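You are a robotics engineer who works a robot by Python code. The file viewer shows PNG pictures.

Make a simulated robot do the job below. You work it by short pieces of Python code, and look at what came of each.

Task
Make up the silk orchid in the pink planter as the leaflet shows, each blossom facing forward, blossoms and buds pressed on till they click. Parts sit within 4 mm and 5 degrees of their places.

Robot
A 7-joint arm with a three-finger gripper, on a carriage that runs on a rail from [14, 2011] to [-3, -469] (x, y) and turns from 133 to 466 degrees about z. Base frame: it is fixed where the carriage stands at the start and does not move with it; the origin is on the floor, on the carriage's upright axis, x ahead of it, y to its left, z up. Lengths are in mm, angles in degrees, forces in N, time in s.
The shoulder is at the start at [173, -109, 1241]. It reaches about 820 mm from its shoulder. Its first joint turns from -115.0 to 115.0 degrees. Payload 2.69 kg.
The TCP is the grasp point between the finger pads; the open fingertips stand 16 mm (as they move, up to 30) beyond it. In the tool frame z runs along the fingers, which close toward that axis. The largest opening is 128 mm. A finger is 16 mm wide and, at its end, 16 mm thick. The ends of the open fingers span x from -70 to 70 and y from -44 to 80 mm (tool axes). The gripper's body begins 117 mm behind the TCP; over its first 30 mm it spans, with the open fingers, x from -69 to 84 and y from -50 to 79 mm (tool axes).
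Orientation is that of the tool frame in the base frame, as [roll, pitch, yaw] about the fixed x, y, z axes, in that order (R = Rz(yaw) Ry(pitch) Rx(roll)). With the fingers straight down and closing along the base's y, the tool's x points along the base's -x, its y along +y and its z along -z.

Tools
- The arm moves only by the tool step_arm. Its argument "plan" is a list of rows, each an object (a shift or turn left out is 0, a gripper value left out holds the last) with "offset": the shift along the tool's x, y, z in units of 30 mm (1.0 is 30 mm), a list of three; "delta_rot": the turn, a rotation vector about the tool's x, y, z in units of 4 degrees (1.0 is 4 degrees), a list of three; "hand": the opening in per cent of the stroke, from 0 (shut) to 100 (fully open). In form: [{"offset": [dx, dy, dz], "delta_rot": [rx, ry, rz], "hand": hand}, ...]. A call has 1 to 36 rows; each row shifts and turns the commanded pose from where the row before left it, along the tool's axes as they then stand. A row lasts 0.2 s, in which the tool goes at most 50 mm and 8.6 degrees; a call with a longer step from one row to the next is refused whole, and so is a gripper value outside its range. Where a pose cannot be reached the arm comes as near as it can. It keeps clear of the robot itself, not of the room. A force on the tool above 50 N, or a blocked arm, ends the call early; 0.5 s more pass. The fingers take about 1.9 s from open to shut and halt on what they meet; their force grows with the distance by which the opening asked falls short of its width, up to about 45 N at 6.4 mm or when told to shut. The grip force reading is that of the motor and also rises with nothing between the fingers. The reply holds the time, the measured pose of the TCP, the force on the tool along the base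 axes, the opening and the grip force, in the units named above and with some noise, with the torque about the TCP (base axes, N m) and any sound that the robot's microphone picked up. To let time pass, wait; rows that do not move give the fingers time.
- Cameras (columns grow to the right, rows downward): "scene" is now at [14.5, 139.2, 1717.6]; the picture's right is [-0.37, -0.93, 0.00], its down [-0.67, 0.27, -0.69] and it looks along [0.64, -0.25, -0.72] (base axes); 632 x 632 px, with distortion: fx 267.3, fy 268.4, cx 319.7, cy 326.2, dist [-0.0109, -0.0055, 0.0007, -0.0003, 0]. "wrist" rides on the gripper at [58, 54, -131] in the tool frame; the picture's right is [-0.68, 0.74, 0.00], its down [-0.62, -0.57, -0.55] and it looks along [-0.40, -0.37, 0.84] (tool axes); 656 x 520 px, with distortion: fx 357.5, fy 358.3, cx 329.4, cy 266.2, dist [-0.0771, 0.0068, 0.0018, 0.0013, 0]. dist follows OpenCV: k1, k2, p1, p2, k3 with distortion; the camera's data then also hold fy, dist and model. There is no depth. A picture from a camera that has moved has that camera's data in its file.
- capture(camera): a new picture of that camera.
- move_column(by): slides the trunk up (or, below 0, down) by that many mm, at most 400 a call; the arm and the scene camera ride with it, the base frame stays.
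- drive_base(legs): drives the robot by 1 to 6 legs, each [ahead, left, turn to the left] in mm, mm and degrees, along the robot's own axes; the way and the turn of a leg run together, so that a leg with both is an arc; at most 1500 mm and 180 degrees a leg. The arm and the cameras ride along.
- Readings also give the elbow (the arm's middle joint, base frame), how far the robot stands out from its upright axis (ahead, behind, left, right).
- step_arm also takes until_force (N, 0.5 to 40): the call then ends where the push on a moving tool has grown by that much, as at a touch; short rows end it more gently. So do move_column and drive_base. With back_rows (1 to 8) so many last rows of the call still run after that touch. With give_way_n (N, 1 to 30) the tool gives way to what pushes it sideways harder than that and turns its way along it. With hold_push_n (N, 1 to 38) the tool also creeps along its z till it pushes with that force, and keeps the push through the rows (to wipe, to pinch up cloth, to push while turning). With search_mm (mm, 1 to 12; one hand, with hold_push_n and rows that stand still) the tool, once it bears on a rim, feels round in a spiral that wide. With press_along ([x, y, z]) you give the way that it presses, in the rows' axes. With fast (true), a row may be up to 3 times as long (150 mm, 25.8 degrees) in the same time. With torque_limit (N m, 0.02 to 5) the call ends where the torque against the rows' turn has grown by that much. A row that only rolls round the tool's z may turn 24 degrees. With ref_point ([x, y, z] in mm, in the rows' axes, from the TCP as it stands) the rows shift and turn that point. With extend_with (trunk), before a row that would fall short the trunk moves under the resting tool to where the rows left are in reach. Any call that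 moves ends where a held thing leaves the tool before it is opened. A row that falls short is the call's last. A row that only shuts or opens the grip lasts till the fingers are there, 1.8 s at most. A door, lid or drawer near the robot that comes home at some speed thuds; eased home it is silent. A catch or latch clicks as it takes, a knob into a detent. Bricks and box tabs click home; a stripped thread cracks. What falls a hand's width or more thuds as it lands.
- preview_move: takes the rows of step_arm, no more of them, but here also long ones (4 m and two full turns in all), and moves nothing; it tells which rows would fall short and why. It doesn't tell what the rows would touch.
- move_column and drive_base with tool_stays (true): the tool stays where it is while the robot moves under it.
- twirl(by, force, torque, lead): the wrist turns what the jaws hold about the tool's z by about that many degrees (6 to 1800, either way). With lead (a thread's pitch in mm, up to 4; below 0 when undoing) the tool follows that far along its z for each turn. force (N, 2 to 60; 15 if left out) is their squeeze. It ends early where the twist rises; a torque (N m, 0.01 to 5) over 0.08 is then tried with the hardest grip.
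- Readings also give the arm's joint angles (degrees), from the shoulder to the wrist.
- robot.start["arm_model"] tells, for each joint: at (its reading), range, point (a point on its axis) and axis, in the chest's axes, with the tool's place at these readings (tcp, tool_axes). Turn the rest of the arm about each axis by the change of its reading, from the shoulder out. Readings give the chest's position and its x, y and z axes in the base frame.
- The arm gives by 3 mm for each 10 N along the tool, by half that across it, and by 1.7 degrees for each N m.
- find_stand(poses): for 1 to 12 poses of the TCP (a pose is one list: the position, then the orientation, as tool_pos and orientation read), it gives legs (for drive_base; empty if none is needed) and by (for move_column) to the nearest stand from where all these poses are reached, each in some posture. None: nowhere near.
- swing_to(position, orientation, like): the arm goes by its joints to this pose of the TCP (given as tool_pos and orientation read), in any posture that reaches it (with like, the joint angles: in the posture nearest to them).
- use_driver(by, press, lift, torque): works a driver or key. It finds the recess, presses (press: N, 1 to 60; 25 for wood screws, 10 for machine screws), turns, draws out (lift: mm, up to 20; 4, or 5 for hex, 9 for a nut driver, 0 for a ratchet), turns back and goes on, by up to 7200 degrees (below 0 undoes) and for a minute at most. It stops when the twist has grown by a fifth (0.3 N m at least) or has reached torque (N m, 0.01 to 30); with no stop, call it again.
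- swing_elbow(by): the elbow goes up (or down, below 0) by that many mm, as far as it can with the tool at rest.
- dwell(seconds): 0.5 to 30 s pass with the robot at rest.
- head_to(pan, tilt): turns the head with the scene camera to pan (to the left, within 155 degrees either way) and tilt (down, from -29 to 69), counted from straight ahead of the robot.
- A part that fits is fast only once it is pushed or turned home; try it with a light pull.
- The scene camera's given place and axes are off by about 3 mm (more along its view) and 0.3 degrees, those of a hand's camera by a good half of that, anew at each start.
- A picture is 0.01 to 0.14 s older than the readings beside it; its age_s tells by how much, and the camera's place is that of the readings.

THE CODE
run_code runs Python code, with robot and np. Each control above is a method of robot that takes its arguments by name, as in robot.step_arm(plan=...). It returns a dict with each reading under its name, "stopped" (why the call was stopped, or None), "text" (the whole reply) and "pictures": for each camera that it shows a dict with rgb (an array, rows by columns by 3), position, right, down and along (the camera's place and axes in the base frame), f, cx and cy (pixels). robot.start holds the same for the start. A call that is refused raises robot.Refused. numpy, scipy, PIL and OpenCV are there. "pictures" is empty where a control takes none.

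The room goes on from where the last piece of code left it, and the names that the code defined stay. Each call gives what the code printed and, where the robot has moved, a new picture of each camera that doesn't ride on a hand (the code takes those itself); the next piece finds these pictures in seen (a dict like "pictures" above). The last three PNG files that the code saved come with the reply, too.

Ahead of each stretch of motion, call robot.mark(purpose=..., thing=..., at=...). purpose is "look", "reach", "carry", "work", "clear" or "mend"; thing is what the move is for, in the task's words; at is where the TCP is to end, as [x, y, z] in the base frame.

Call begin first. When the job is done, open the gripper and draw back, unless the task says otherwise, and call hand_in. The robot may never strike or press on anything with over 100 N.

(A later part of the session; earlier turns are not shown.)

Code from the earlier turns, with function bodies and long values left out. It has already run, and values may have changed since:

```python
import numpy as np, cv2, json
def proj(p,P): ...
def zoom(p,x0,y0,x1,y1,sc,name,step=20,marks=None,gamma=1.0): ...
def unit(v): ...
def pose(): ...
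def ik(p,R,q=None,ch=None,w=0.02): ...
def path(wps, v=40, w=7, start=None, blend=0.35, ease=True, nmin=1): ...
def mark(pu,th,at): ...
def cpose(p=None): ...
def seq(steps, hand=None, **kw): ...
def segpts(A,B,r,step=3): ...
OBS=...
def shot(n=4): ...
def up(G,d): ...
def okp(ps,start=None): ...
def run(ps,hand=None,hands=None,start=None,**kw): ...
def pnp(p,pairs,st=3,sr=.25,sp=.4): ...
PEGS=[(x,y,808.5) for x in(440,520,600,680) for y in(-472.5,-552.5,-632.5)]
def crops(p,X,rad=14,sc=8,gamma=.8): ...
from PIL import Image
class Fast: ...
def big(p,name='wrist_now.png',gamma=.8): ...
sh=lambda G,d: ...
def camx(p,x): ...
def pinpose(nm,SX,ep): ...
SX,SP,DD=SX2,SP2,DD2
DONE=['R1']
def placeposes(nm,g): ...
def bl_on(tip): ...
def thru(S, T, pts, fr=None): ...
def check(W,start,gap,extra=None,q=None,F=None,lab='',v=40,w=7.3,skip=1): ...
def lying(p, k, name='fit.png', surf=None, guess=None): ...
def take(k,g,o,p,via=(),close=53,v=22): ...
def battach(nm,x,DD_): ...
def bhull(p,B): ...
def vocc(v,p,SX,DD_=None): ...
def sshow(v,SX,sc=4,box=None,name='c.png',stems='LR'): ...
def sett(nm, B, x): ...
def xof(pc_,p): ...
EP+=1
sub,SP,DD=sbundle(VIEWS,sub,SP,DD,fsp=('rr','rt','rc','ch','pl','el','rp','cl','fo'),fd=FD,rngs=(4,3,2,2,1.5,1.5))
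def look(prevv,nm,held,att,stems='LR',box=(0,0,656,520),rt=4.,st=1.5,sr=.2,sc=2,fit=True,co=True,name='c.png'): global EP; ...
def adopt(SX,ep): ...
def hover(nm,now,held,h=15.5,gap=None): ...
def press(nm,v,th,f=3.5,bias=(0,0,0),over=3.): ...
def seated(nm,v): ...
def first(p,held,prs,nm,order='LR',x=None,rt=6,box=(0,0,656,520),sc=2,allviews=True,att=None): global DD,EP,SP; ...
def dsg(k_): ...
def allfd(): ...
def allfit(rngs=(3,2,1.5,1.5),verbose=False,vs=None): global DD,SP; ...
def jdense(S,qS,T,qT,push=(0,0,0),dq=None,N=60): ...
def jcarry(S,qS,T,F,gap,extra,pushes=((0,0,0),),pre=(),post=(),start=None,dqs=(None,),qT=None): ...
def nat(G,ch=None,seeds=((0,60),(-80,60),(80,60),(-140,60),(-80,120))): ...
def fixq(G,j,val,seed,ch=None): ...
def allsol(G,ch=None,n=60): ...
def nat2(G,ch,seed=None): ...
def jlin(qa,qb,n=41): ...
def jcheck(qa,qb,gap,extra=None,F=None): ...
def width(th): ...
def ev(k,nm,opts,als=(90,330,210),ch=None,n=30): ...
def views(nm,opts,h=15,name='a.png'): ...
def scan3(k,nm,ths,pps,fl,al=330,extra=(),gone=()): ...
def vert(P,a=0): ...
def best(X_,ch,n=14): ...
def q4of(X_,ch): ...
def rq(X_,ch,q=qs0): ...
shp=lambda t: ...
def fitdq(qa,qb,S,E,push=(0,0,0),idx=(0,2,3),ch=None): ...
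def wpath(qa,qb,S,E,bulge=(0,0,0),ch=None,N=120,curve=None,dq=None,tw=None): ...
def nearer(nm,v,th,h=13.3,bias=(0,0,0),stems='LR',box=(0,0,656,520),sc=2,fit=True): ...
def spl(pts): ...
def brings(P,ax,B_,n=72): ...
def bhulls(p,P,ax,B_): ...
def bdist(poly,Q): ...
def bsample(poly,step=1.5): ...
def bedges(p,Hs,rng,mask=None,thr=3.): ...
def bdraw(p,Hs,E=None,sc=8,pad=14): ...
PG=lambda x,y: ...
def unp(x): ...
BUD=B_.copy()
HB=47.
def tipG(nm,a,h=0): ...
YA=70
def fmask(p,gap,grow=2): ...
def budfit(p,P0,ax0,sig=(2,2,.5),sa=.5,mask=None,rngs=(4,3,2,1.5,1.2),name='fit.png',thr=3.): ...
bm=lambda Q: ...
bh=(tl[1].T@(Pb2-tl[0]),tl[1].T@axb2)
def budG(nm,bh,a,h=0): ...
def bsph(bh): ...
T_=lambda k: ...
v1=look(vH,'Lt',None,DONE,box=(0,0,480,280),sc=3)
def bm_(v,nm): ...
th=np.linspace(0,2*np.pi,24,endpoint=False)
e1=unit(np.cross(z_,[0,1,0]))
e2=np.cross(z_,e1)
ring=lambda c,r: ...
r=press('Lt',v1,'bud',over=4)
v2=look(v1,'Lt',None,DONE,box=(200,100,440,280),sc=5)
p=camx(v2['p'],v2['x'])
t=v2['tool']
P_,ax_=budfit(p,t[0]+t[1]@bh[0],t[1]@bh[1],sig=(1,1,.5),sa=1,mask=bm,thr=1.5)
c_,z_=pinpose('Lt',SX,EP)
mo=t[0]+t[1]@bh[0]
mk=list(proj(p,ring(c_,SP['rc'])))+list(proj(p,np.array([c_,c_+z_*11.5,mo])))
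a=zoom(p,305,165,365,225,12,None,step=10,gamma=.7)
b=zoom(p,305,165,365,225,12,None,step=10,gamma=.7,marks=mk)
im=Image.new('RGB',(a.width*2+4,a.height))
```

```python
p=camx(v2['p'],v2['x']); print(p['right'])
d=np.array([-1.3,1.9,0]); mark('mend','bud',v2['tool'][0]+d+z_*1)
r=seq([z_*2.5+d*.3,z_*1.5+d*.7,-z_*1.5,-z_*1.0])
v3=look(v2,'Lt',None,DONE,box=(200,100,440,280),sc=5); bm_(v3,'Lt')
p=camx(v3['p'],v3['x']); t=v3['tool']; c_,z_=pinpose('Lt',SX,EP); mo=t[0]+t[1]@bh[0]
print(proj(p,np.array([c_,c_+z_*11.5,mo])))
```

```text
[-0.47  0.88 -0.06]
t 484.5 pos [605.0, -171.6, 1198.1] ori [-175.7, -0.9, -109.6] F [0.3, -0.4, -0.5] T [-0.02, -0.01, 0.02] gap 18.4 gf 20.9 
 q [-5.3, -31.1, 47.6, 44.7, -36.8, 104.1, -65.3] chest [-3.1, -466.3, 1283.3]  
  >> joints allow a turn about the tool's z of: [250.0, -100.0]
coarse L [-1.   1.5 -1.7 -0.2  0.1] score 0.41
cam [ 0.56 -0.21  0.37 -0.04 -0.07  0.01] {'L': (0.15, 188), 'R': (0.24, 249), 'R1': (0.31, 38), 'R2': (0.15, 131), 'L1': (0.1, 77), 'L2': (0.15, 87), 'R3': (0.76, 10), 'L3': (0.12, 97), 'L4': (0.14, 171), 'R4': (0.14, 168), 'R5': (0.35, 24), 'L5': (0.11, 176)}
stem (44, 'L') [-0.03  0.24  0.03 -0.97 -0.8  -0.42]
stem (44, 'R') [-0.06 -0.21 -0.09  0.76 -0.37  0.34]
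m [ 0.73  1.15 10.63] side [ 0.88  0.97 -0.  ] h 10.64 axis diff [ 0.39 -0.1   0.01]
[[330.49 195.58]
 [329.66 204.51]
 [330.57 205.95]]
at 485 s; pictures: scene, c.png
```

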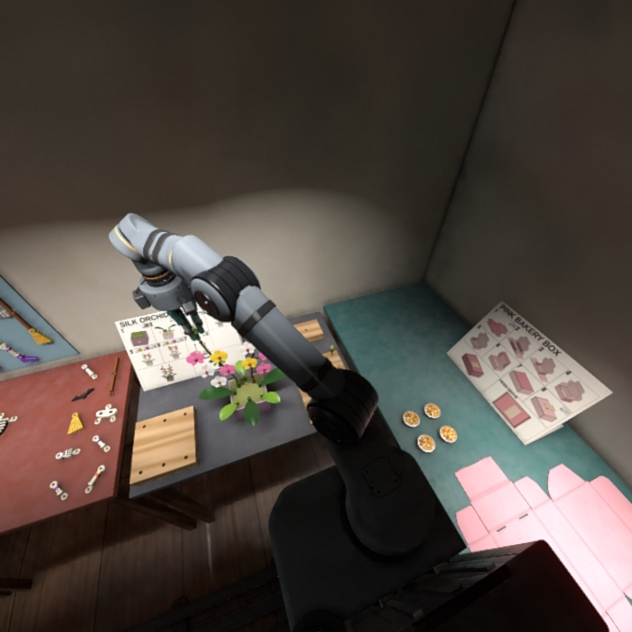

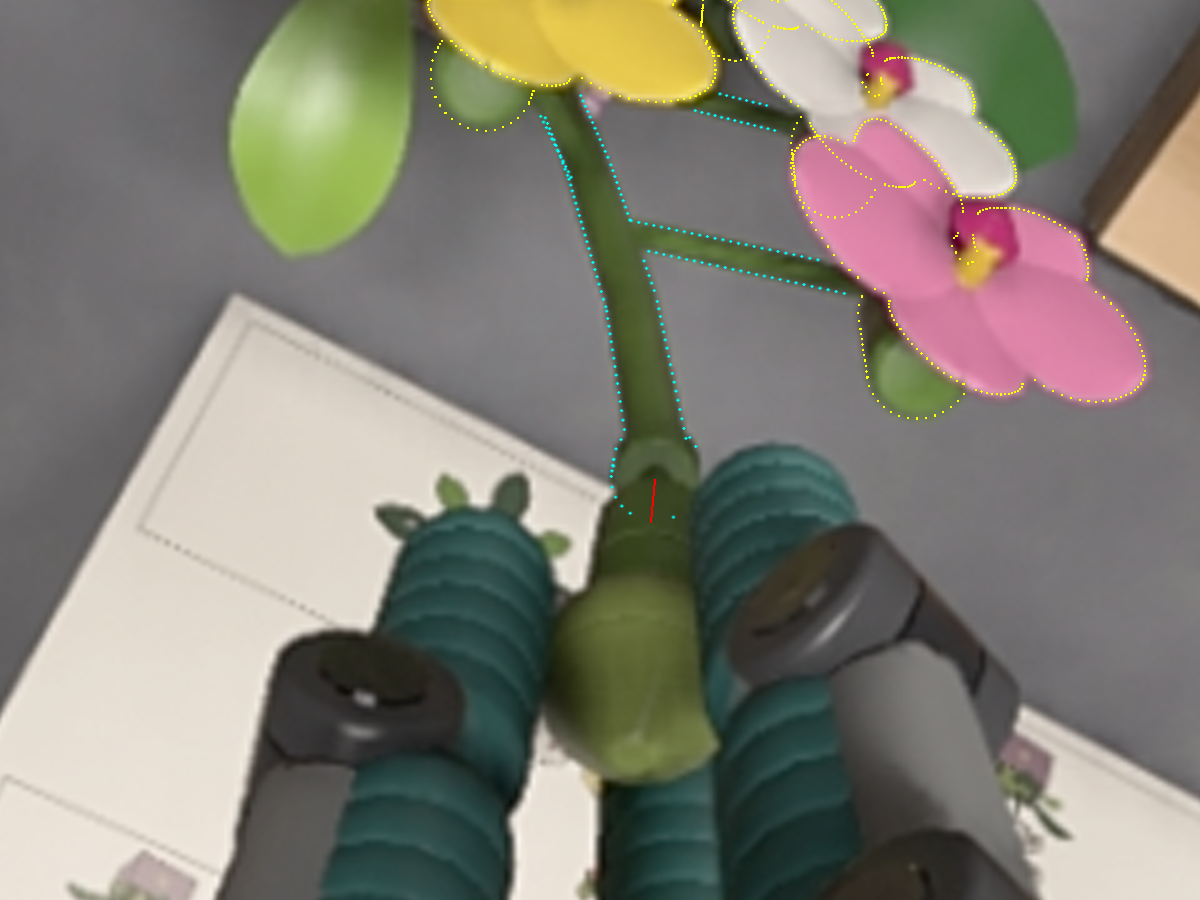

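```python
mark('work','bud',v3['tool'][0]-v3['m'])
r=seq([-z_*1.2+np.array([-.3,-.1,0])]+[-z_*2.2]*7,until_force=3.5)
print([l for l in r['text'].split('\n') if 'heard' in l])
v4=look(v3,'Lt',None,DONE,box=(200,100,440,280),sc=5); bm_(v4,'Lt')
```

```text
t 486.6 pos [604.0, -172.8, 1187.0] ori [-175.5, -0.8, -109.6] F [0.3, 0.2, 0.2] T [-0.02, -0.11, 0.02] gap 18.4 gf 20.2 
 q [-3.2, -33.8, 47.9, 47.0, -35.3, 100.5, -62.8] chest [-3.2, -466.3, 1283.2] STOP stopped in row 8: the force on the tool changed by as much as was asked; the commanded pose now lies on the row's line, as far along as the tool got
  >> joints allow a turn about the tool's z of: [250.0, -110.0]
  >> heard: snap
  >> stopped in row 8: the force on the tool changed by as much as was asked; the commanded pose now lies on the row's line, as far along as the tool got
['heard: snap']
coarse L [ 0.8  0.3 -1.3 -0.1  0.2] score 0.45
cam [ 0.12  0.25 -1.62  0.06  0.04  0.01] {'L': (0.15, 178), 'R': (0.23, 247), 'R1': (0.25, 45), 'R2': (0.13, 134), 'L1': (0.1, 81), 'L2': (0.13, 88), 'L3': (0.13, 101), 'L4': (0.13, 172), 'R4': (0.14, 171), 'R5': (0.3, 24), 'L5': (0.13, 176)}
stem (45, 'L') [ 0.02  0.05  0.22 -1.01 -0.81 -0.39]
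stem (45, 'R') [-0.04 -0.09  0.04  0.82 -0.38  0.36]
m [ 0.39  0.03 -0.87] side [0.38 0.05 0.  ] h -0.87 axis diff [ 0.27 -0.13  0.01]
at 487 s; pictures: scene, c.png
```

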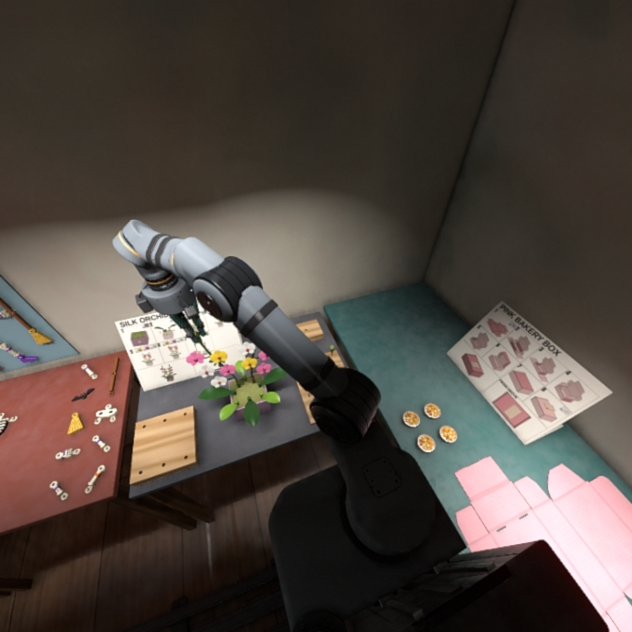

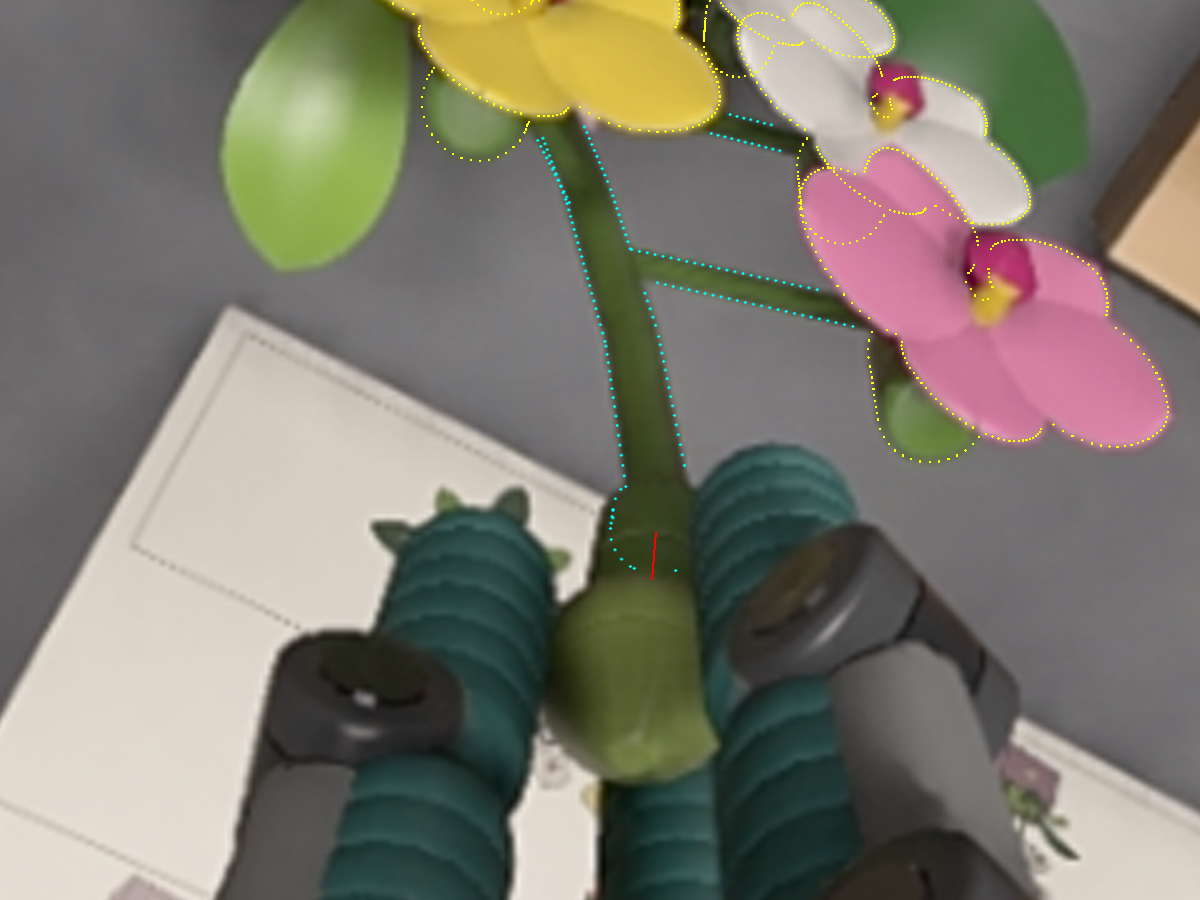

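```python
adopt(SX,EP); c_,z_=pinpose('Lt',SX,EP)
OBS['bud1']=np.concatenate([segpts(c_+z_*1,c_+z_*20,6.5),segpts(c_+z_*28,c_+z_*36,9.5)])
S=v4['tool']; G=vert((680,-632.5,797+HB),YA); T=up(G,40)
U=sh(S,z_*48)
W=[U]+thru(U,T,[(625,-300,1245),(672,-560,1130),(680,-628,960)])+[T]
ps,qe=check(W,S,36,skip=7)
print(np.array([p[0] for p in ps]).round())
print(okp(ps,start=S))
F=Fast(list(OBS)); print(F.why([sh(S,z_*k) for k in range(0,50,5)],36,n=4))
```

```text
20 rows; clear [(20.5, 'bud2', 'tip90', 84), (95.1, 'table', 'tip90', 84)] of 92 
   q end [ 29. -16.  83.  46. -16.  60. -97.   0.] err 0.0 |q5|,|q7| max [41. 97.] q6 60.0 114.0 arm [(178.8, 'bud1', 'j6', 0), (211.4, 'stemL', 'j6', 0)]
[[ 606. -171. 1203.]
 [ 607. -181. 1232.]
 [ 613. -218. 1237.]
 [ 618. -255. 1241.]
 [ 624. -292. 1240.]
 [ 630. -328. 1232.]
 [ 636. -363. 1217.]
 [ 643. -397. 1202.]
 [ 649. -432. 1187.]
 [ 655. -466. 1172.]
 [ 661. -501. 1156.]
 [ 667. -532. 1138.]
 [ 671. -558. 1114.]
 [ 674. -578. 1084.]
 [ 676. -592. 1049.]
 [ 677. -607. 1014.]
 [ 679. -621.  978.]
 [ 680. -629.  941.]
 [ 680. -631.  903.]
 [ 680. -632.  884.]]
(True, 'every row is in reach')
[(7.5, 'bud1', 'tip90', 2), (423.3, 'table', 'k1_90', 0)]
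at 487 s; pictures: scene
```

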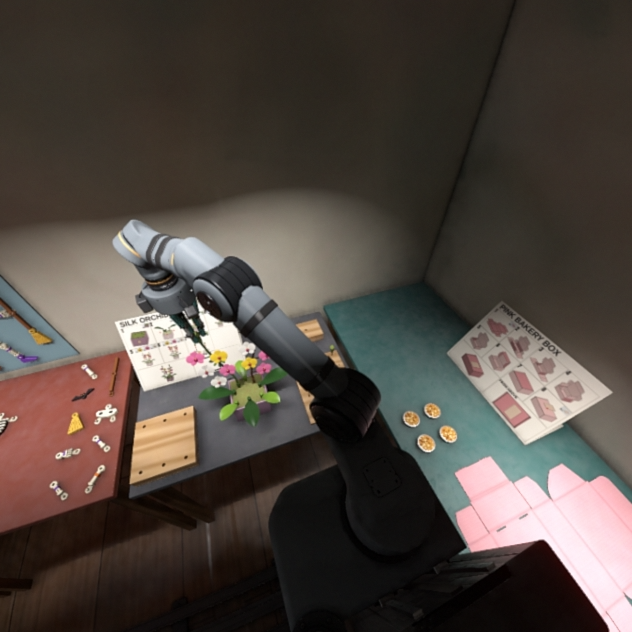

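```python
mark('clear','bud',S[0]+z_*52)
r=seq([{'g':36},z_*10,z_*20,z_*22])
v5=look(v4,'Lt',None,DONE,box=(0,0,480,280),sc=3)
p=camx(v5['p'],v5['x']); c_,z_=pinpose('Lt',SX,EP); P_,ax_=budfit(p,c_,z_,sig=(1,1,2),sa=3,thr=1.5,name='fit.png')
```

```text
t 488.3 pos [603.7, -169.8, 1242.7] ori [-175.6, -0.7, -109.5] F [0.8, -1.0, 0.1] T [0.01, -0.04, 0.02] gap 36.5 gf 0.1 
 q [-14.5, -19.1, 46.4, 36.3, -43.4, 117.1, -75.3] chest [-3.1, -466.0, 1283.2]  
  >> joints allow a turn about the tool's z of: [270.0, -90.0]
coarse L [ 0.2  1.6 -2.   0.2 -0. ] score 0.43
cam [ 0.05 -0.46  0.36 -0.08  0.01 -0.  ] {'L': (0.19, 218), 'R': (0.22, 235), 'R1': (0.12, 22), 'R2': (0.18, 123), 'L1': (0.08, 68), 'L2': (0.13, 80), 'R3': (0.2, 16), 'L3': (0.15, 88), 'L4': (0.14, 175), 'R4': (0.12, 157), 'R5': (0.27, 21), 'L5': (0.12, 177)}
stem (46, 'L') [ 0.07  0.16 -0.04 -1.03 -0.79 -0.42]
stem (46, 'R') [-0.08 -0.08 -0.01  0.76 -0.44  0.37]
bud: shift [ 0.17 -0.02 -2.29] tilt [ 1.2  0.3 -0. ] rms 0.33 [24, 69] sd [0.19 0.11 0.56 0.3  0.19]
at 488 s; pictures: scene, c.png, fit.png
```

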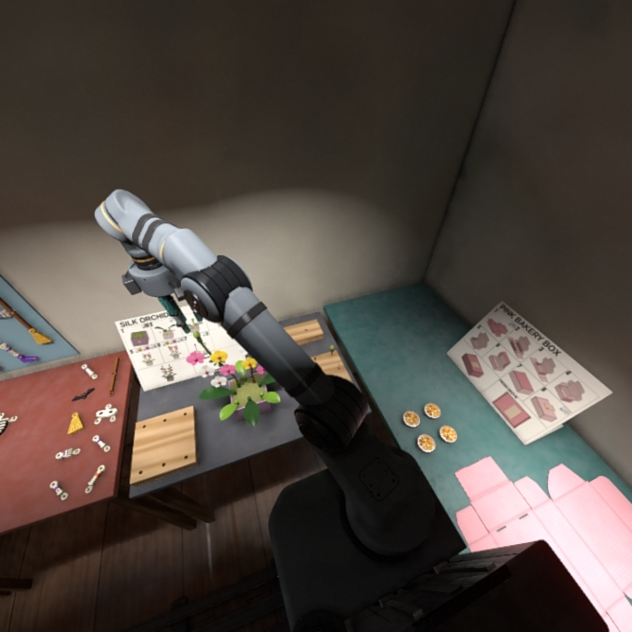

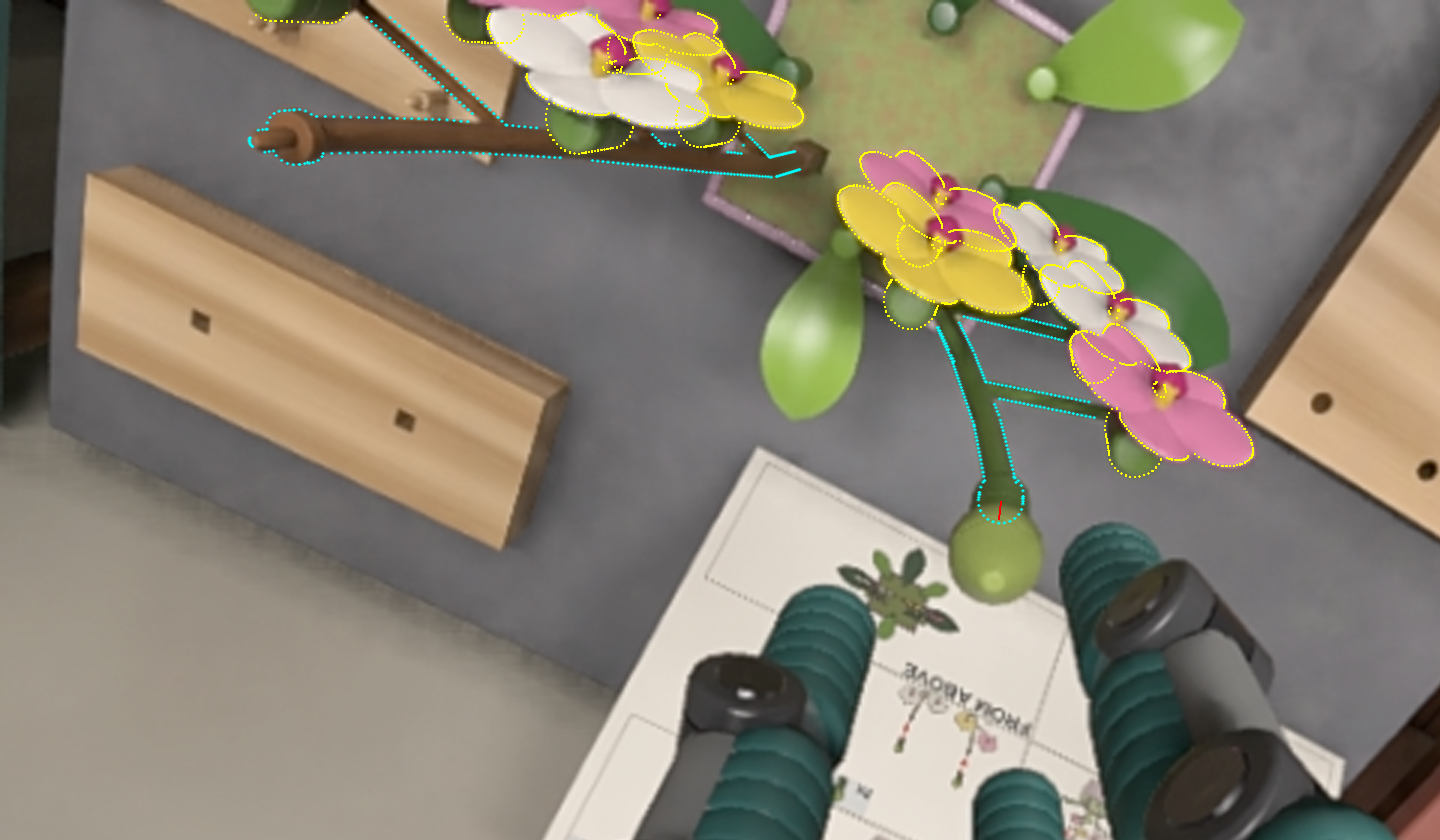

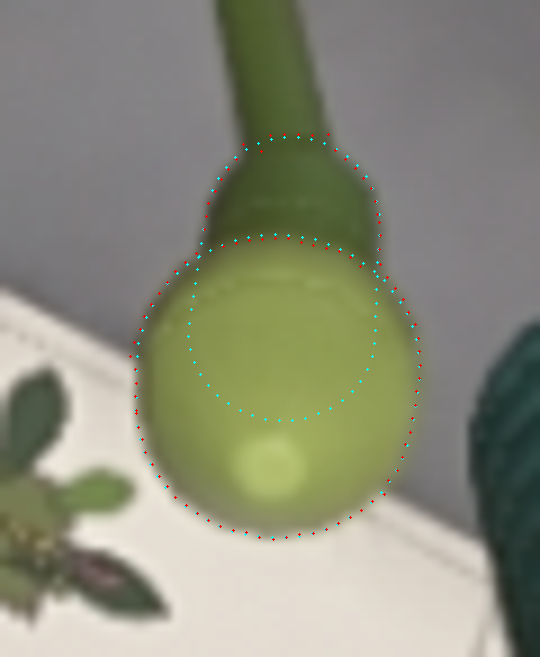

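```python
adopt(SX,EP); S=v5['tool']; G=vert((680,-632.5,797+HB),YA); T=up(G,40)
W=thru(S,T,[(628,-320,1240),(672,-560,1120),(680,-628,960)])+[T]
ps,qe=check(W,S,36,skip=0)
ok=okp(ps,start=S); print(ok)
if ok[0]:
    mark('reach','bud',G[0]); r=run(ps,start=S)
    pA=shot(); big(pA)
    print(proj(pA,np.array([PG(x,y) for x in(560,620,680) for y in(-472.5,-552.5,-632.5)])).round(1).tolist()); print(PEGS)
```

```text
18 rows; clear [(20.5, 'bud2', 'tip90', 85), (95.0, 'table', 'tip90', 84)] of 86 
   q end [ 28. -15.  83.  46. -16.  59. -97.   0.] err 0.0 |q5|,|q7| max [42. 97.] q6 59.0 115.0 arm [(214.4, 'bud1', 'j6', 0), (214.6, 'stemR', 'j6', 3)]
(True, 'every row is in reach')
t 492.4 pos [679.2, -638.5, 884.5] ori [-179.5, -0.4, -110.2] F [0.0, 0.7, 0.9] T [-0.02, -0.01, 0.01] gap 36.5 gf 0.1 
 q [28.4, -15.4, 82.7, 47.1, -16.2, 58.3, -96.9] chest [-3.4, -466.2, 1283.8]  
  >> joints allow a turn about the tool's z of: [280.0, -70.0]
 cam-err [-1.68 -6.25  0.96] [-0.44 -0.35 -0.06]
[[663.8, 148.9], [574.5, 74.9], [455.7, -14.1], [590.7, 226.1], [502.0, 169.1], [389.5, 100.7], [527.9, 289.9], [442.0, 245.5], [337.2, 192.6]]
[(440, -472.5, 808.5), (440, -552.5, 808.5), (440, -632.5, 808.5), (520, -472.5, 808.5), (520, -552.5, 808.5), (520, -632.5, 808.5), (600, -472.5, 808.5), (600, -552.5, 808.5), (600, -632.5, 808.5), (680, -472.5, 808.5), (680, -552.5, 808.5), (680, -632.5, 808.5)]
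at 492 s; pictures: scene, wrist_now.png
```

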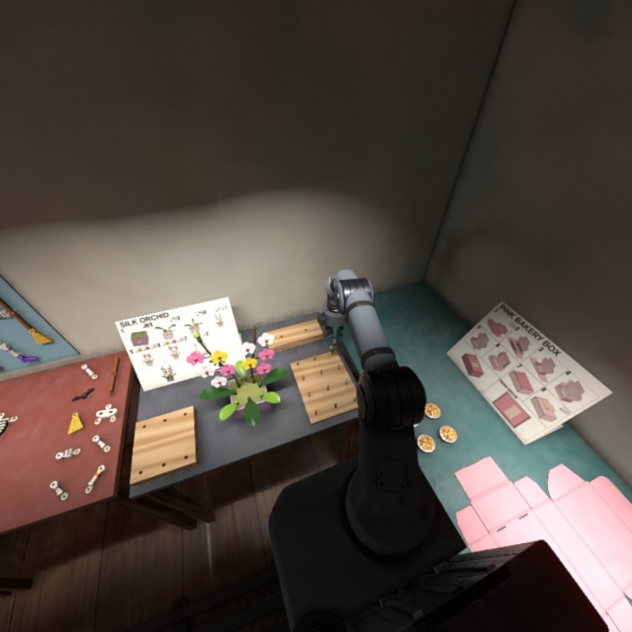

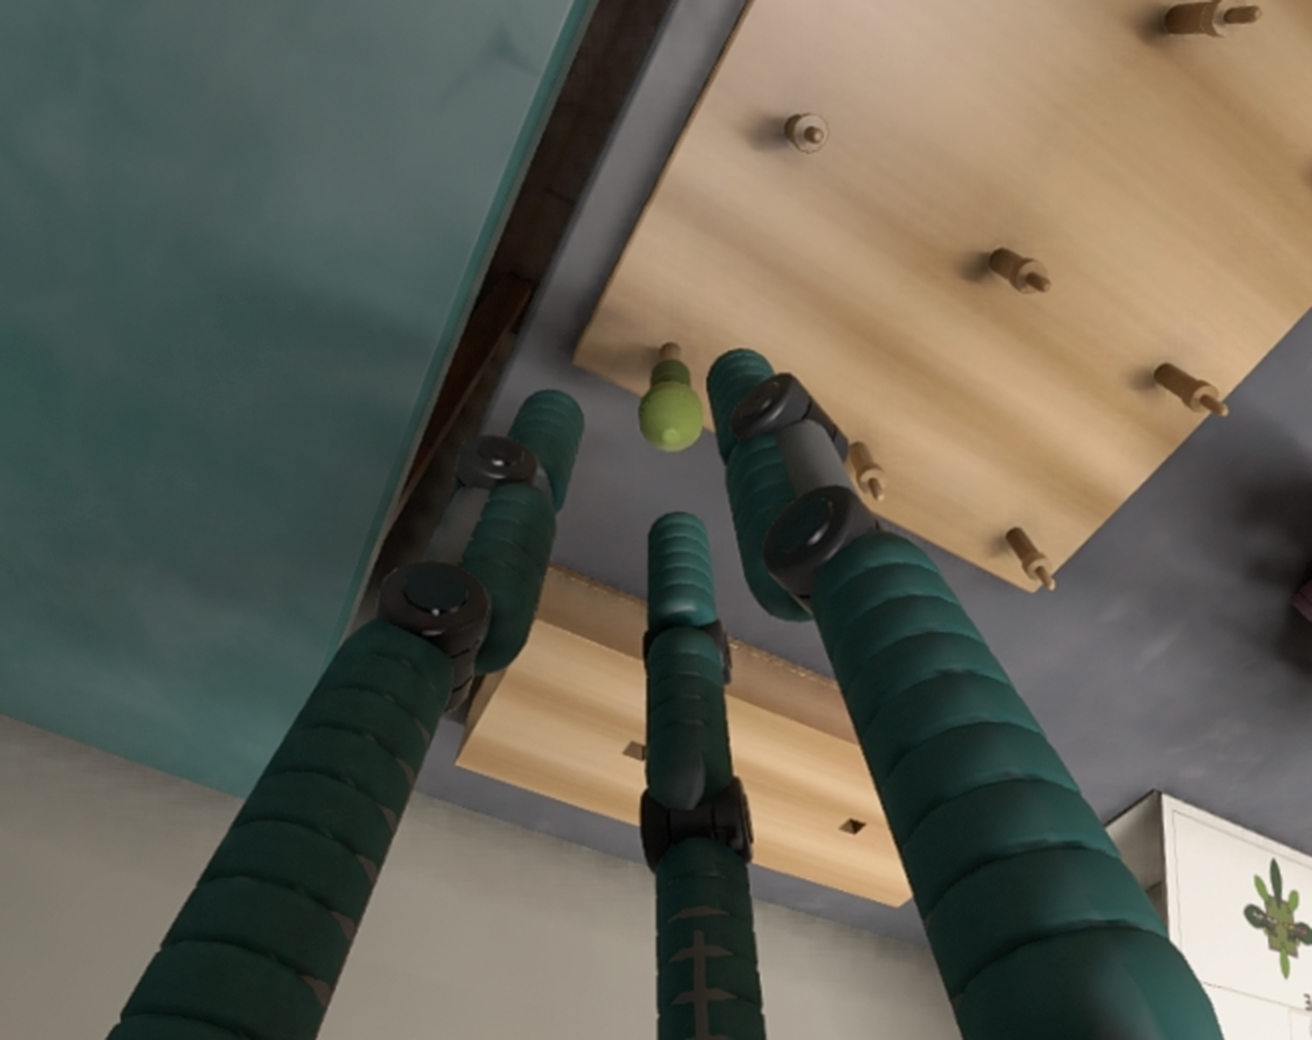

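```python
keys=[(600,-632.5),(600,-552.5),(600,-472.5),(680,-552.5),(680,-472.5),(520,-552.5)]
print(proj(pA,np.array([PG(*k) for k in keys])).round(1).tolist())
crops(pA,[(407.5,67.5),(521,142),(610,205),(439,246),(524.5,291),(626,7)],rad=12,sc=9).save('b.png')
```

```text
[[409.9, 65.0], [524.8, 139.7], [613.9, 201.9], [442.0, 245.5], [527.9, 289.9], [629.4, 2.3]]
[[407.5, 67.5], [521.0, 142.0], [610.0, 205.0], [439.0, 246.0], [524.5, 291.0], [626.0, 7.0]]
at 492 s; pictures: b.png
```

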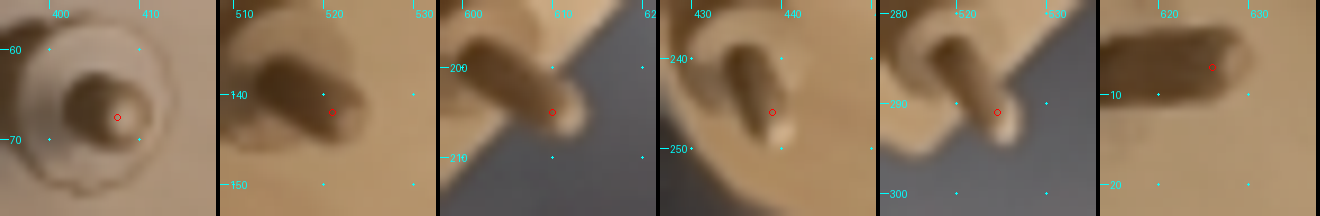

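```python
prs=[(np.array(PG(*k),float),u) for k,u in zip(keys,[(408.3,67.7),(522.8,142.6),(612,205.7),(440,248.2),(525.7,293),(628.5,6.5)])]
pA2=pnp(pA,prs,st=4,sr=.5)
P2,ax2=budfit(pA2,np.array([680,-632.5,797.]),np.array([0,0,1.]),sig=(2,2,.5),sa=1.5)
print(pA2['tool'][0],P2,ax2, cpose()[0])
```

```text
pnp [-1.22  0.75 -0.74 -0.15  0.    0.35] res px [ 0.1 -0.   0.3  0.4  0.  -0.  -0.1 -0.1 -0.  -0.  -0.1 -0.2] sd [0.8  0.82 0.79]
bud: shift [ 0.19 -0.13  0.38] tilt [-0.1  0.3 -0. ] rms 0.23 [24, 71] sd [0.13 0.09 0.37 0.17 0.14]
[ 676.89 -637.9   884.13] [ 680.19 -632.63  797.38] [-0.  0.  1.] [ 678.32 -638.75  884.96]
at 492 s; pictures: fit.png
```

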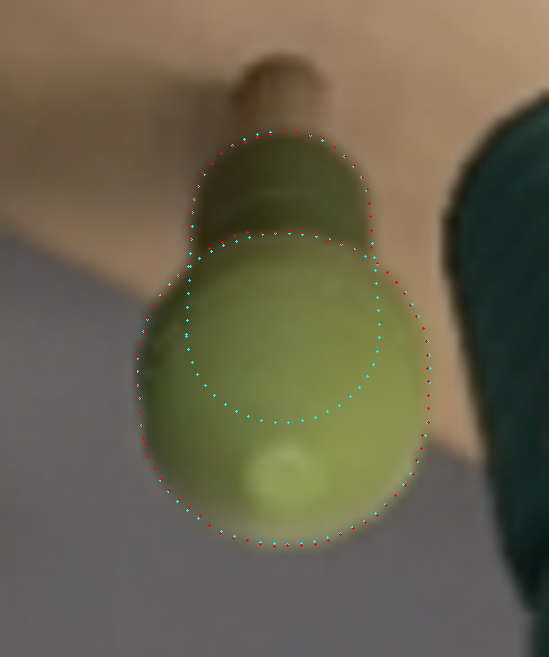

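```python
S=pA2['tool']; G=vert((P2[0],P2[1],797+HB-1),YA)
ps=path([(G[0]+[0,0,22],G[1]),G],start=S,v=14,w=3); print(np.array([p[0] for p in ps]).round(1))
mark('reach','bud',G[0]); r=run(ps,start=S)
pB=shot(); big(pB); x0=xof(pA2,pA)
pBx=camx(pB,x0); uv=proj(pBx,np.array([PG(*k) for k in keys])); print(uv.round(1).tolist())
```

```text
[[ 677.8 -636.5  879.1]
 [ 679.4 -633.8  869.1]
 [ 680.2 -632.6  858.8]
 [ 680.2 -632.6  848.3]
 [ 680.2 -632.6  843. ]]
t 493.8 pos [682.3, -630.2, 846.7] ori [179.9, 0.1, -110.0] F [-0.3, -0.6, -0.5] T [0.02, 0.03, -0.01] gap 36.5 gf 0.0 
 q [24.0, -10.3, 92.0, 35.2, -16.5, 61.8, -99.2] chest [-3.0, -466.2, 1283.8]  
  >> joints allow a turn about the tool's z of: [280.0, -70.0]
 cam-err [1.59 1.54 4.27] [0.02 0.03 0.02]
[[412.7, 56.8], [549.0, 149.1], [647.6, 221.7], [447.8, 271.0], [544.5, 319.5], [680.3, -15.7]]
at 494 s; pictures: scene, wrist_now.png
```

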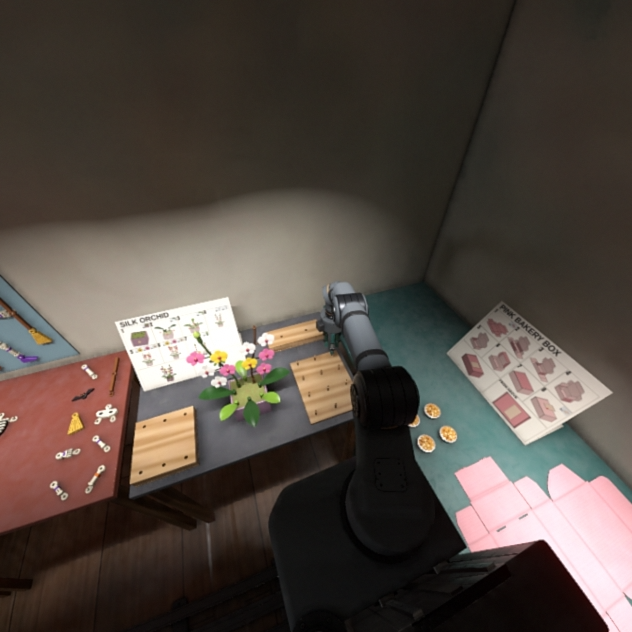

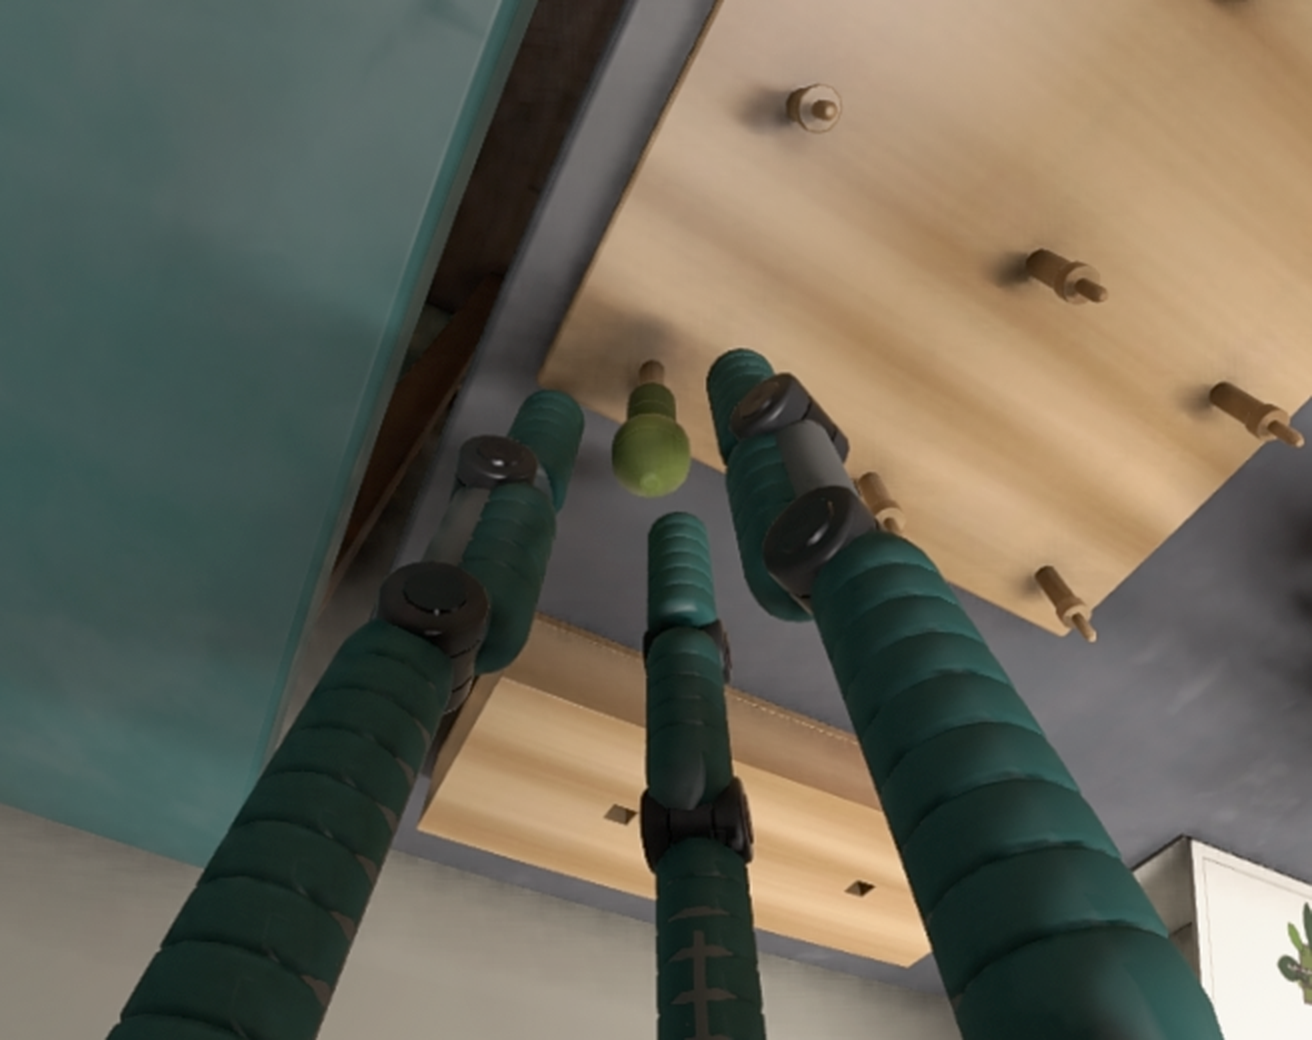

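```python
uvB=[(412.5,54.8),(551,147.7),(649.8,220.2),(545.3,317.8)]
crops(pB,uvB,rad=12,sc=9).save('b.png')
kb=[keys[0],keys[1],keys[2],keys[4]]
pB2=pnp(pBx,[(np.array(PG(*k),float),u) for k,u in zip(kb,uvB)],st=3,sr=.3)
P2b,ax2b=budfit(pB2,P2,ax2,sig=(1,1,.5),sa=1.)
t=pB2['tool']; print(t[0],'mouth in tool',t[1].T@(P2b-t[0]),t[1].T@ax2b)
```

```text
[[412.5, 54.8], [551.0, 147.7], [649.8, 220.2], [545.3, 317.8]]
pnp [-1.27  0.07 -1.38  0.19 -0.58 -0.22] res px [ 0.3 -0.  -0.5 -0.3 -0.1  0.   0.2  0.3] sd [0.99 0.72 1.16]
bud: shift [-0.21  0.51  0.45] tilt [-0.7  0.  -0. ] rms 0.29 [32, 86] sd [0.11 0.07 0.27 0.14 0.11]
[ 680.54 -630.01  845.89] mouth in tool [ 2.38  0.22 48.04] [-0.    0.01 -1.  ]
at 494 s; pictures: b.png, fit.png
```

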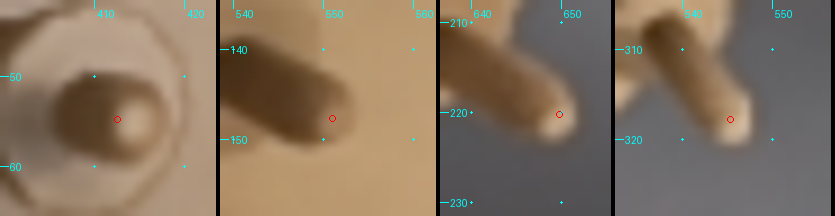

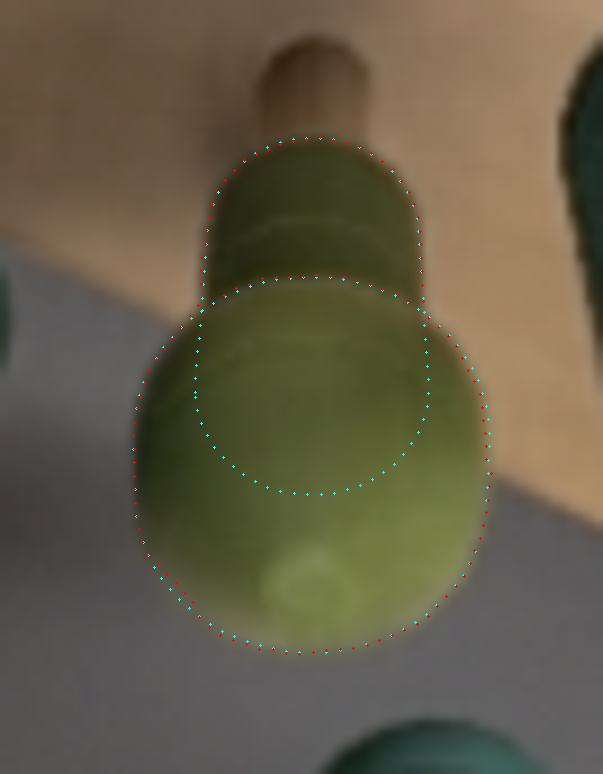

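```python
uvB=[(414.3,55.2),(551.2,147.9),(649.8,220.7),(545.6,318.2)]
pB2=pnp(pBx,[(np.array(PG(*k),float),u) for k,u in zip(kb,uvB)],st=3,sr=.3)
P2b,ax2b=budfit(pB2,P2,ax2,sig=(1,1,.5),sa=1.,name=None)
t=pB2['tool']; mt=t[1].T@(P2b-t[0]); print(mt)
d=t[1]@(mt-[-.1,0,45.3]); print(d)
r=seq([{'d':d*.6,'g':33},{'d':d*.4,'g':30}])
pC=shot(); pCx=camx(pC,xof(pB2,pB)); uv=proj(pCx,np.array([PG(*k) for k in kb])); crops(pC,uv,rad=12,sc=9).save('b.png')
P2c,ax2c=budfit(pCx,P2b,ax2b,sig=(2,2,.5),sa=1.); t=pCx['tool']; print(t[1].T@(P2c-t[0]),t[1].T@ax2c)
```

```text
pnp [-0.25 -0.38 -0.41  0.06 -0.36 -0.06] res px [ 0.1 -0.  -0.1 -0.1 -0.1 -0.   0.2  0.2] sd [0.85 0.58 0.92]
bud: shift [ 0.05 -0.14  0.97] tilt [-0.5  0.1 -0. ] rms 0.29 [32, 86] sd [0.11 0.07 0.28 0.14 0.11]
[ 2.35  0.2  48.14]
[-1.   -2.24 -2.84]
t 494.5 pos [679.7, -632.6, 843.8] ori [-180.0, 0.1, -110.0] F [-0.4, -0.9, 0.0] T [-0.04, -0.02, -0.03] gap 30.4 gf 0.1 
 q [24.4, -10.5, 92.1, 35.7, -16.3, 61.1, -99.1] chest [-3.2, -466.3, 1283.8]  
  >> joints allow a turn about the tool's z of: [280.0, -70.0]
[[418.8, 60.2], [555.4, 153.1], [653.3, 225.6], [548.4, 322.6]]
bud: shift [ 0.46 -0.34  0.81] tilt [0. 0. 0.] rms 0.30 [33, 87] sd [0.12 0.07 0.3  0.15 0.11]
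[ 0.24 -0.42 45.15] [-0.01  0.   -1.  ]
at 495 s; pictures: scene, b.png, fit.png
```

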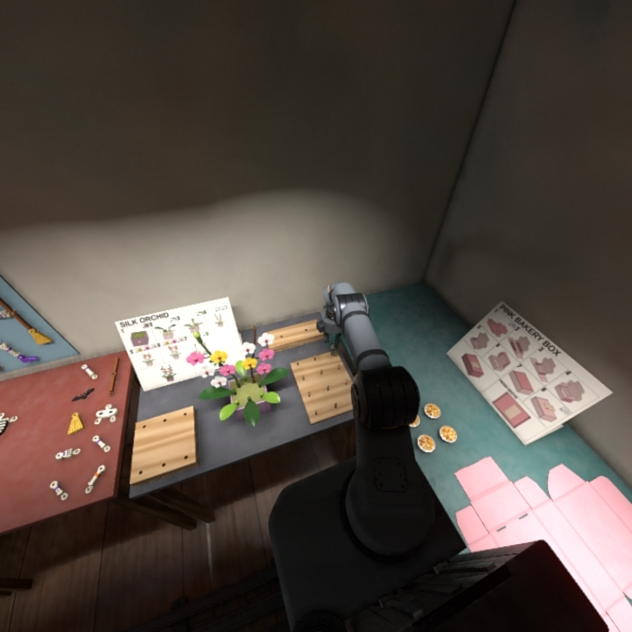

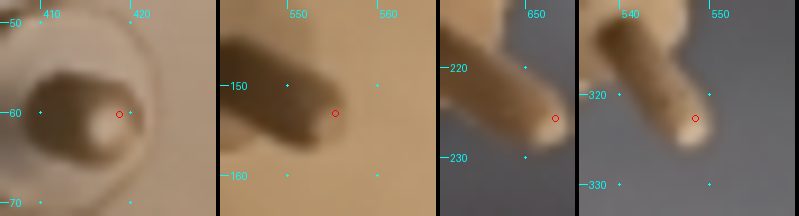

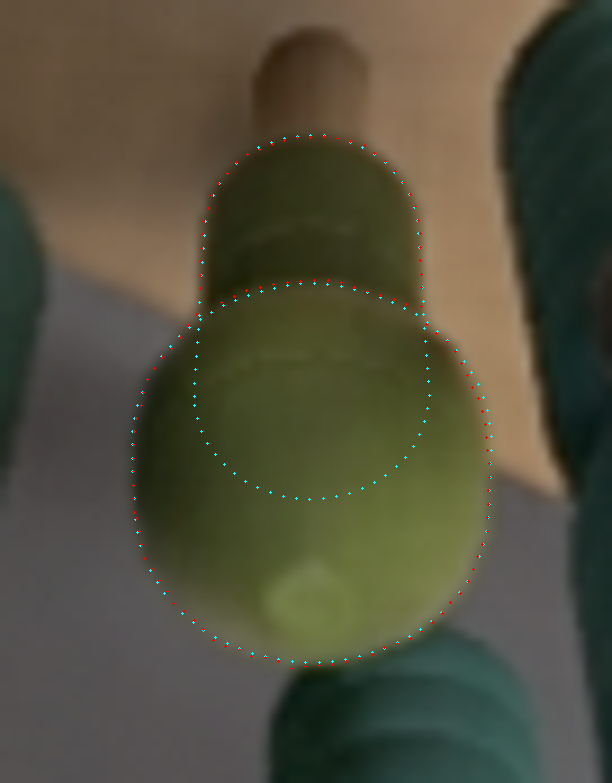

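```python
bh1=bh; bhC=(t[1].T@(P2c-t[0]),t[1].T@ax2c)
r=seq([{'g':14.5}])
pD=shot(); t=pD['tool']
P_,ax_=budfit(pD,t[0]+t[1]@bhC[0],t[1]@bhC[1],sig=(2,2,.5),sa=5,mask=bm,thr=1.5); bh=(t[1].T@(P_-t[0]),t[1].T@ax_); print(bh,bhC,t[0]-pC['tool'][0])
```

```text
t 495.6 pos [679.8, -632.6, 843.4] ori [180.0, 0.1, -110.3] F [-0.3, -0.3, 0.1] T [-0.01, -0.03, 0.01] gap 17.8 gf 21.3 
 q [24.3, -10.4, 92.2, 35.6, -16.3, 61.1, -98.8] chest [-3.1, -466.2, 1283.8]  
  >> mean force: [-0.17, -0.05, -0.08]
  >> joints allow a turn about the tool's z of: [280.0, -70.0]
bud: shift [-0.36 -0.08  2.19] tilt [-0.7  0.1 -0. ] rms 0.36 [23, 43] sd [0.16 0.09 0.42 0.18 0.16]
(array([ 0.42, -0.11, 42.95]), array([-0.  ,  0.02, -1.  ])) (array([ 0.24, -0.42, 45.15]), array([-0.01,  0.  , -1.  ])) [-0.53  0.26 -0.7 ]
at 496 s; pictures: scene, fit.png
```

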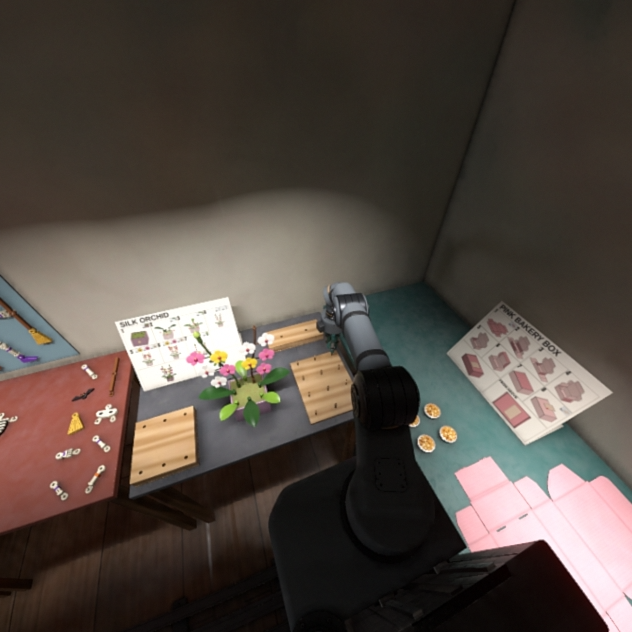

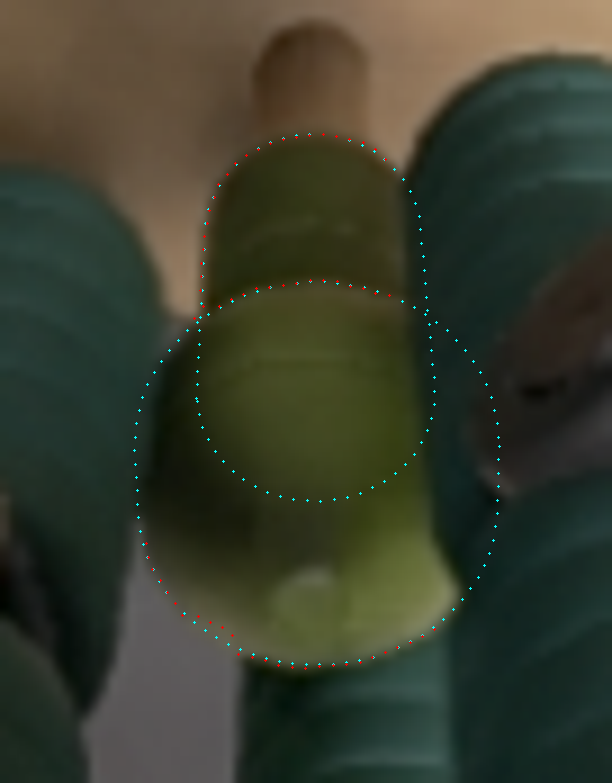

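```python
OBS.pop('bud2',None); F=Fast(list(OBS)); ex=bsph(bh)
for a in(50,60,70,80):
    Gs=budG('Rt',bh,a,0); print(a,Gs[0].round(1),F.why([Gs],18,n=3),F.why([Gs],36,n=3),ik(*Gs,np.array([5,-30,55,45,-30,100,-70.]),None,w=.01))
S=sh(camx(pD,xof(pB2,pB))['tool'],(0,0,15)); T=budG('Rt',bh,YA,33)
W=thru(S,T,[(680,-630,930),(655,-520,1150),(612,-360,1262),(T[0][0],T[0][1],1245)])+[T]
ps,qe=check(W,S,18,extra=ex,skip=3)
print(np.array([p[0] for p in ps]).round())
```

```text
50 [ 607.3 -332.  1183.9] [(9.5, 'stemR', 'tip330', 0), (415.6, 'table', 'tip210', 0)] [(17.4, 'stemR', 'tip330', 0), (410.3, 'table', 'tip330', 0)] (array([ 20.67, -43.22,  38.47,  65.73, -25.01,  89.82, -53.09]), np.float64(0.004658107676397295))
60 [ 607.3 -331.9 1183.9] [(9.5, 'stemR', 'tip330', 0), (415.7, 'table', 'tip210', 0)] [(17.4, 'stemR', 'tip330', 0), (410.3, 'table', 'tip330', 0)] (array([ 20.71, -43.32,  38.7 ,  65.29, -25.26,  90.29, -63.19]), np.float64(0.0041358452477156925))
70 [ 607.3 -331.8 1183.9] [(9.5, 'stemR', 'tip330', 0), (415.7, 'table', 'tip210', 0)] [(17.4, 'stemR', 'tip330', 0), (410.4, 'table', 'tip330', 0)] (array([ 20.71, -43.39,  38.89,  64.92, -25.52,  90.7 , -73.26]), np.float64(0.003657571795411537))
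80 [ 607.3 -331.7 1183.9] [(9.5, 'stemR', 'tip330', 0), (415.7, 'table', 'tip210', 0)] [(17.4, 'stemR', 'tip330', 0), (410.4, 'table', 'tip330', 0)] (array([ 20.68, -43.44,  39.04,  64.63, -25.77,  91.04, -83.29]), np.float64(0.0032429033623631175))
 16 rows; clear [(18.5, 'stemR', 'held', 70), (79.4, 'table', 'held', 0)] of 74 
   q end [ 11. -31.  34.  65. -28.  96. -78.   0.] err 0.0 |q5|,|q7| max [34. 97.] q6 58.0 109.0 arm [(205.3, 'R5', 'j6', 2), (221.4, 'stemR', 'j6', 3)]
[[ 680. -632.  878.]
 [ 680. -630.  916.]
 [ 677. -619.  952.]
 [ 674. -602.  987.]
 [ 670. -584. 1021.]
 [ 666. -567. 1056.]
 [ 662. -550. 1090.]
 [ 657. -531. 1122.]
 [ 651. -508. 1151.]
 [ 644. -481. 1177.]
 [ 636. -450. 1199.]
 [ 628. -419. 1220.]
 [ 620. -388. 1242.]
 [ 612. -357. 1259.]
 [ 607. -332. 1236.]
 [ 607. -332. 1217.]]
at 496 s; pictures: none, as the robot has not moved
```

```python
mark('carry','bud',budG('Rt',bh,YA,0)[0])
r=seq([(0,0,5)]*3,until_force=7)
pE=shot(); t=pE['tool']
P_,ax_=budfit(pE,t[0]+t[1]@bh[0],t[1]@bh[1],sig=(2,2,.5),sa=5,mask=bm,thr=1.5); print((t[1].T@(P_-t[0]),t[1].T@ax_),bh)
```

```text
t 496.9 pos [680.0, -632.1, 859.4] ori [180.0, 0.1, -110.3] F [0.6, -0.5, -0.2] T [0.03, -0.02, 0.03] gap 17.8 gf 23.9 
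 q [25.9, -12.7, 88.2, 41.0, -15.8, 59.3, -97.7] chest [-3.1, -466.3, 1283.8]  
  >> joints allow a turn about the tool's z of: [280.0, -70.0]
bud: shift [ 0.25 -0.22  0.21] tilt [-0.8  0.3 -0. ] rms 0.33 [24, 41] sd [0.11 0.07 0.27 0.15 0.14]
(array([ 0.54, -0.43, 42.75]), array([-0.  ,  0.03, -1.  ])) (array([ 0.42, -0.11, 42.95]), array([-0.  ,  0.02, -1.  ]))
at 497 s; pictures: scene, fit.png
```

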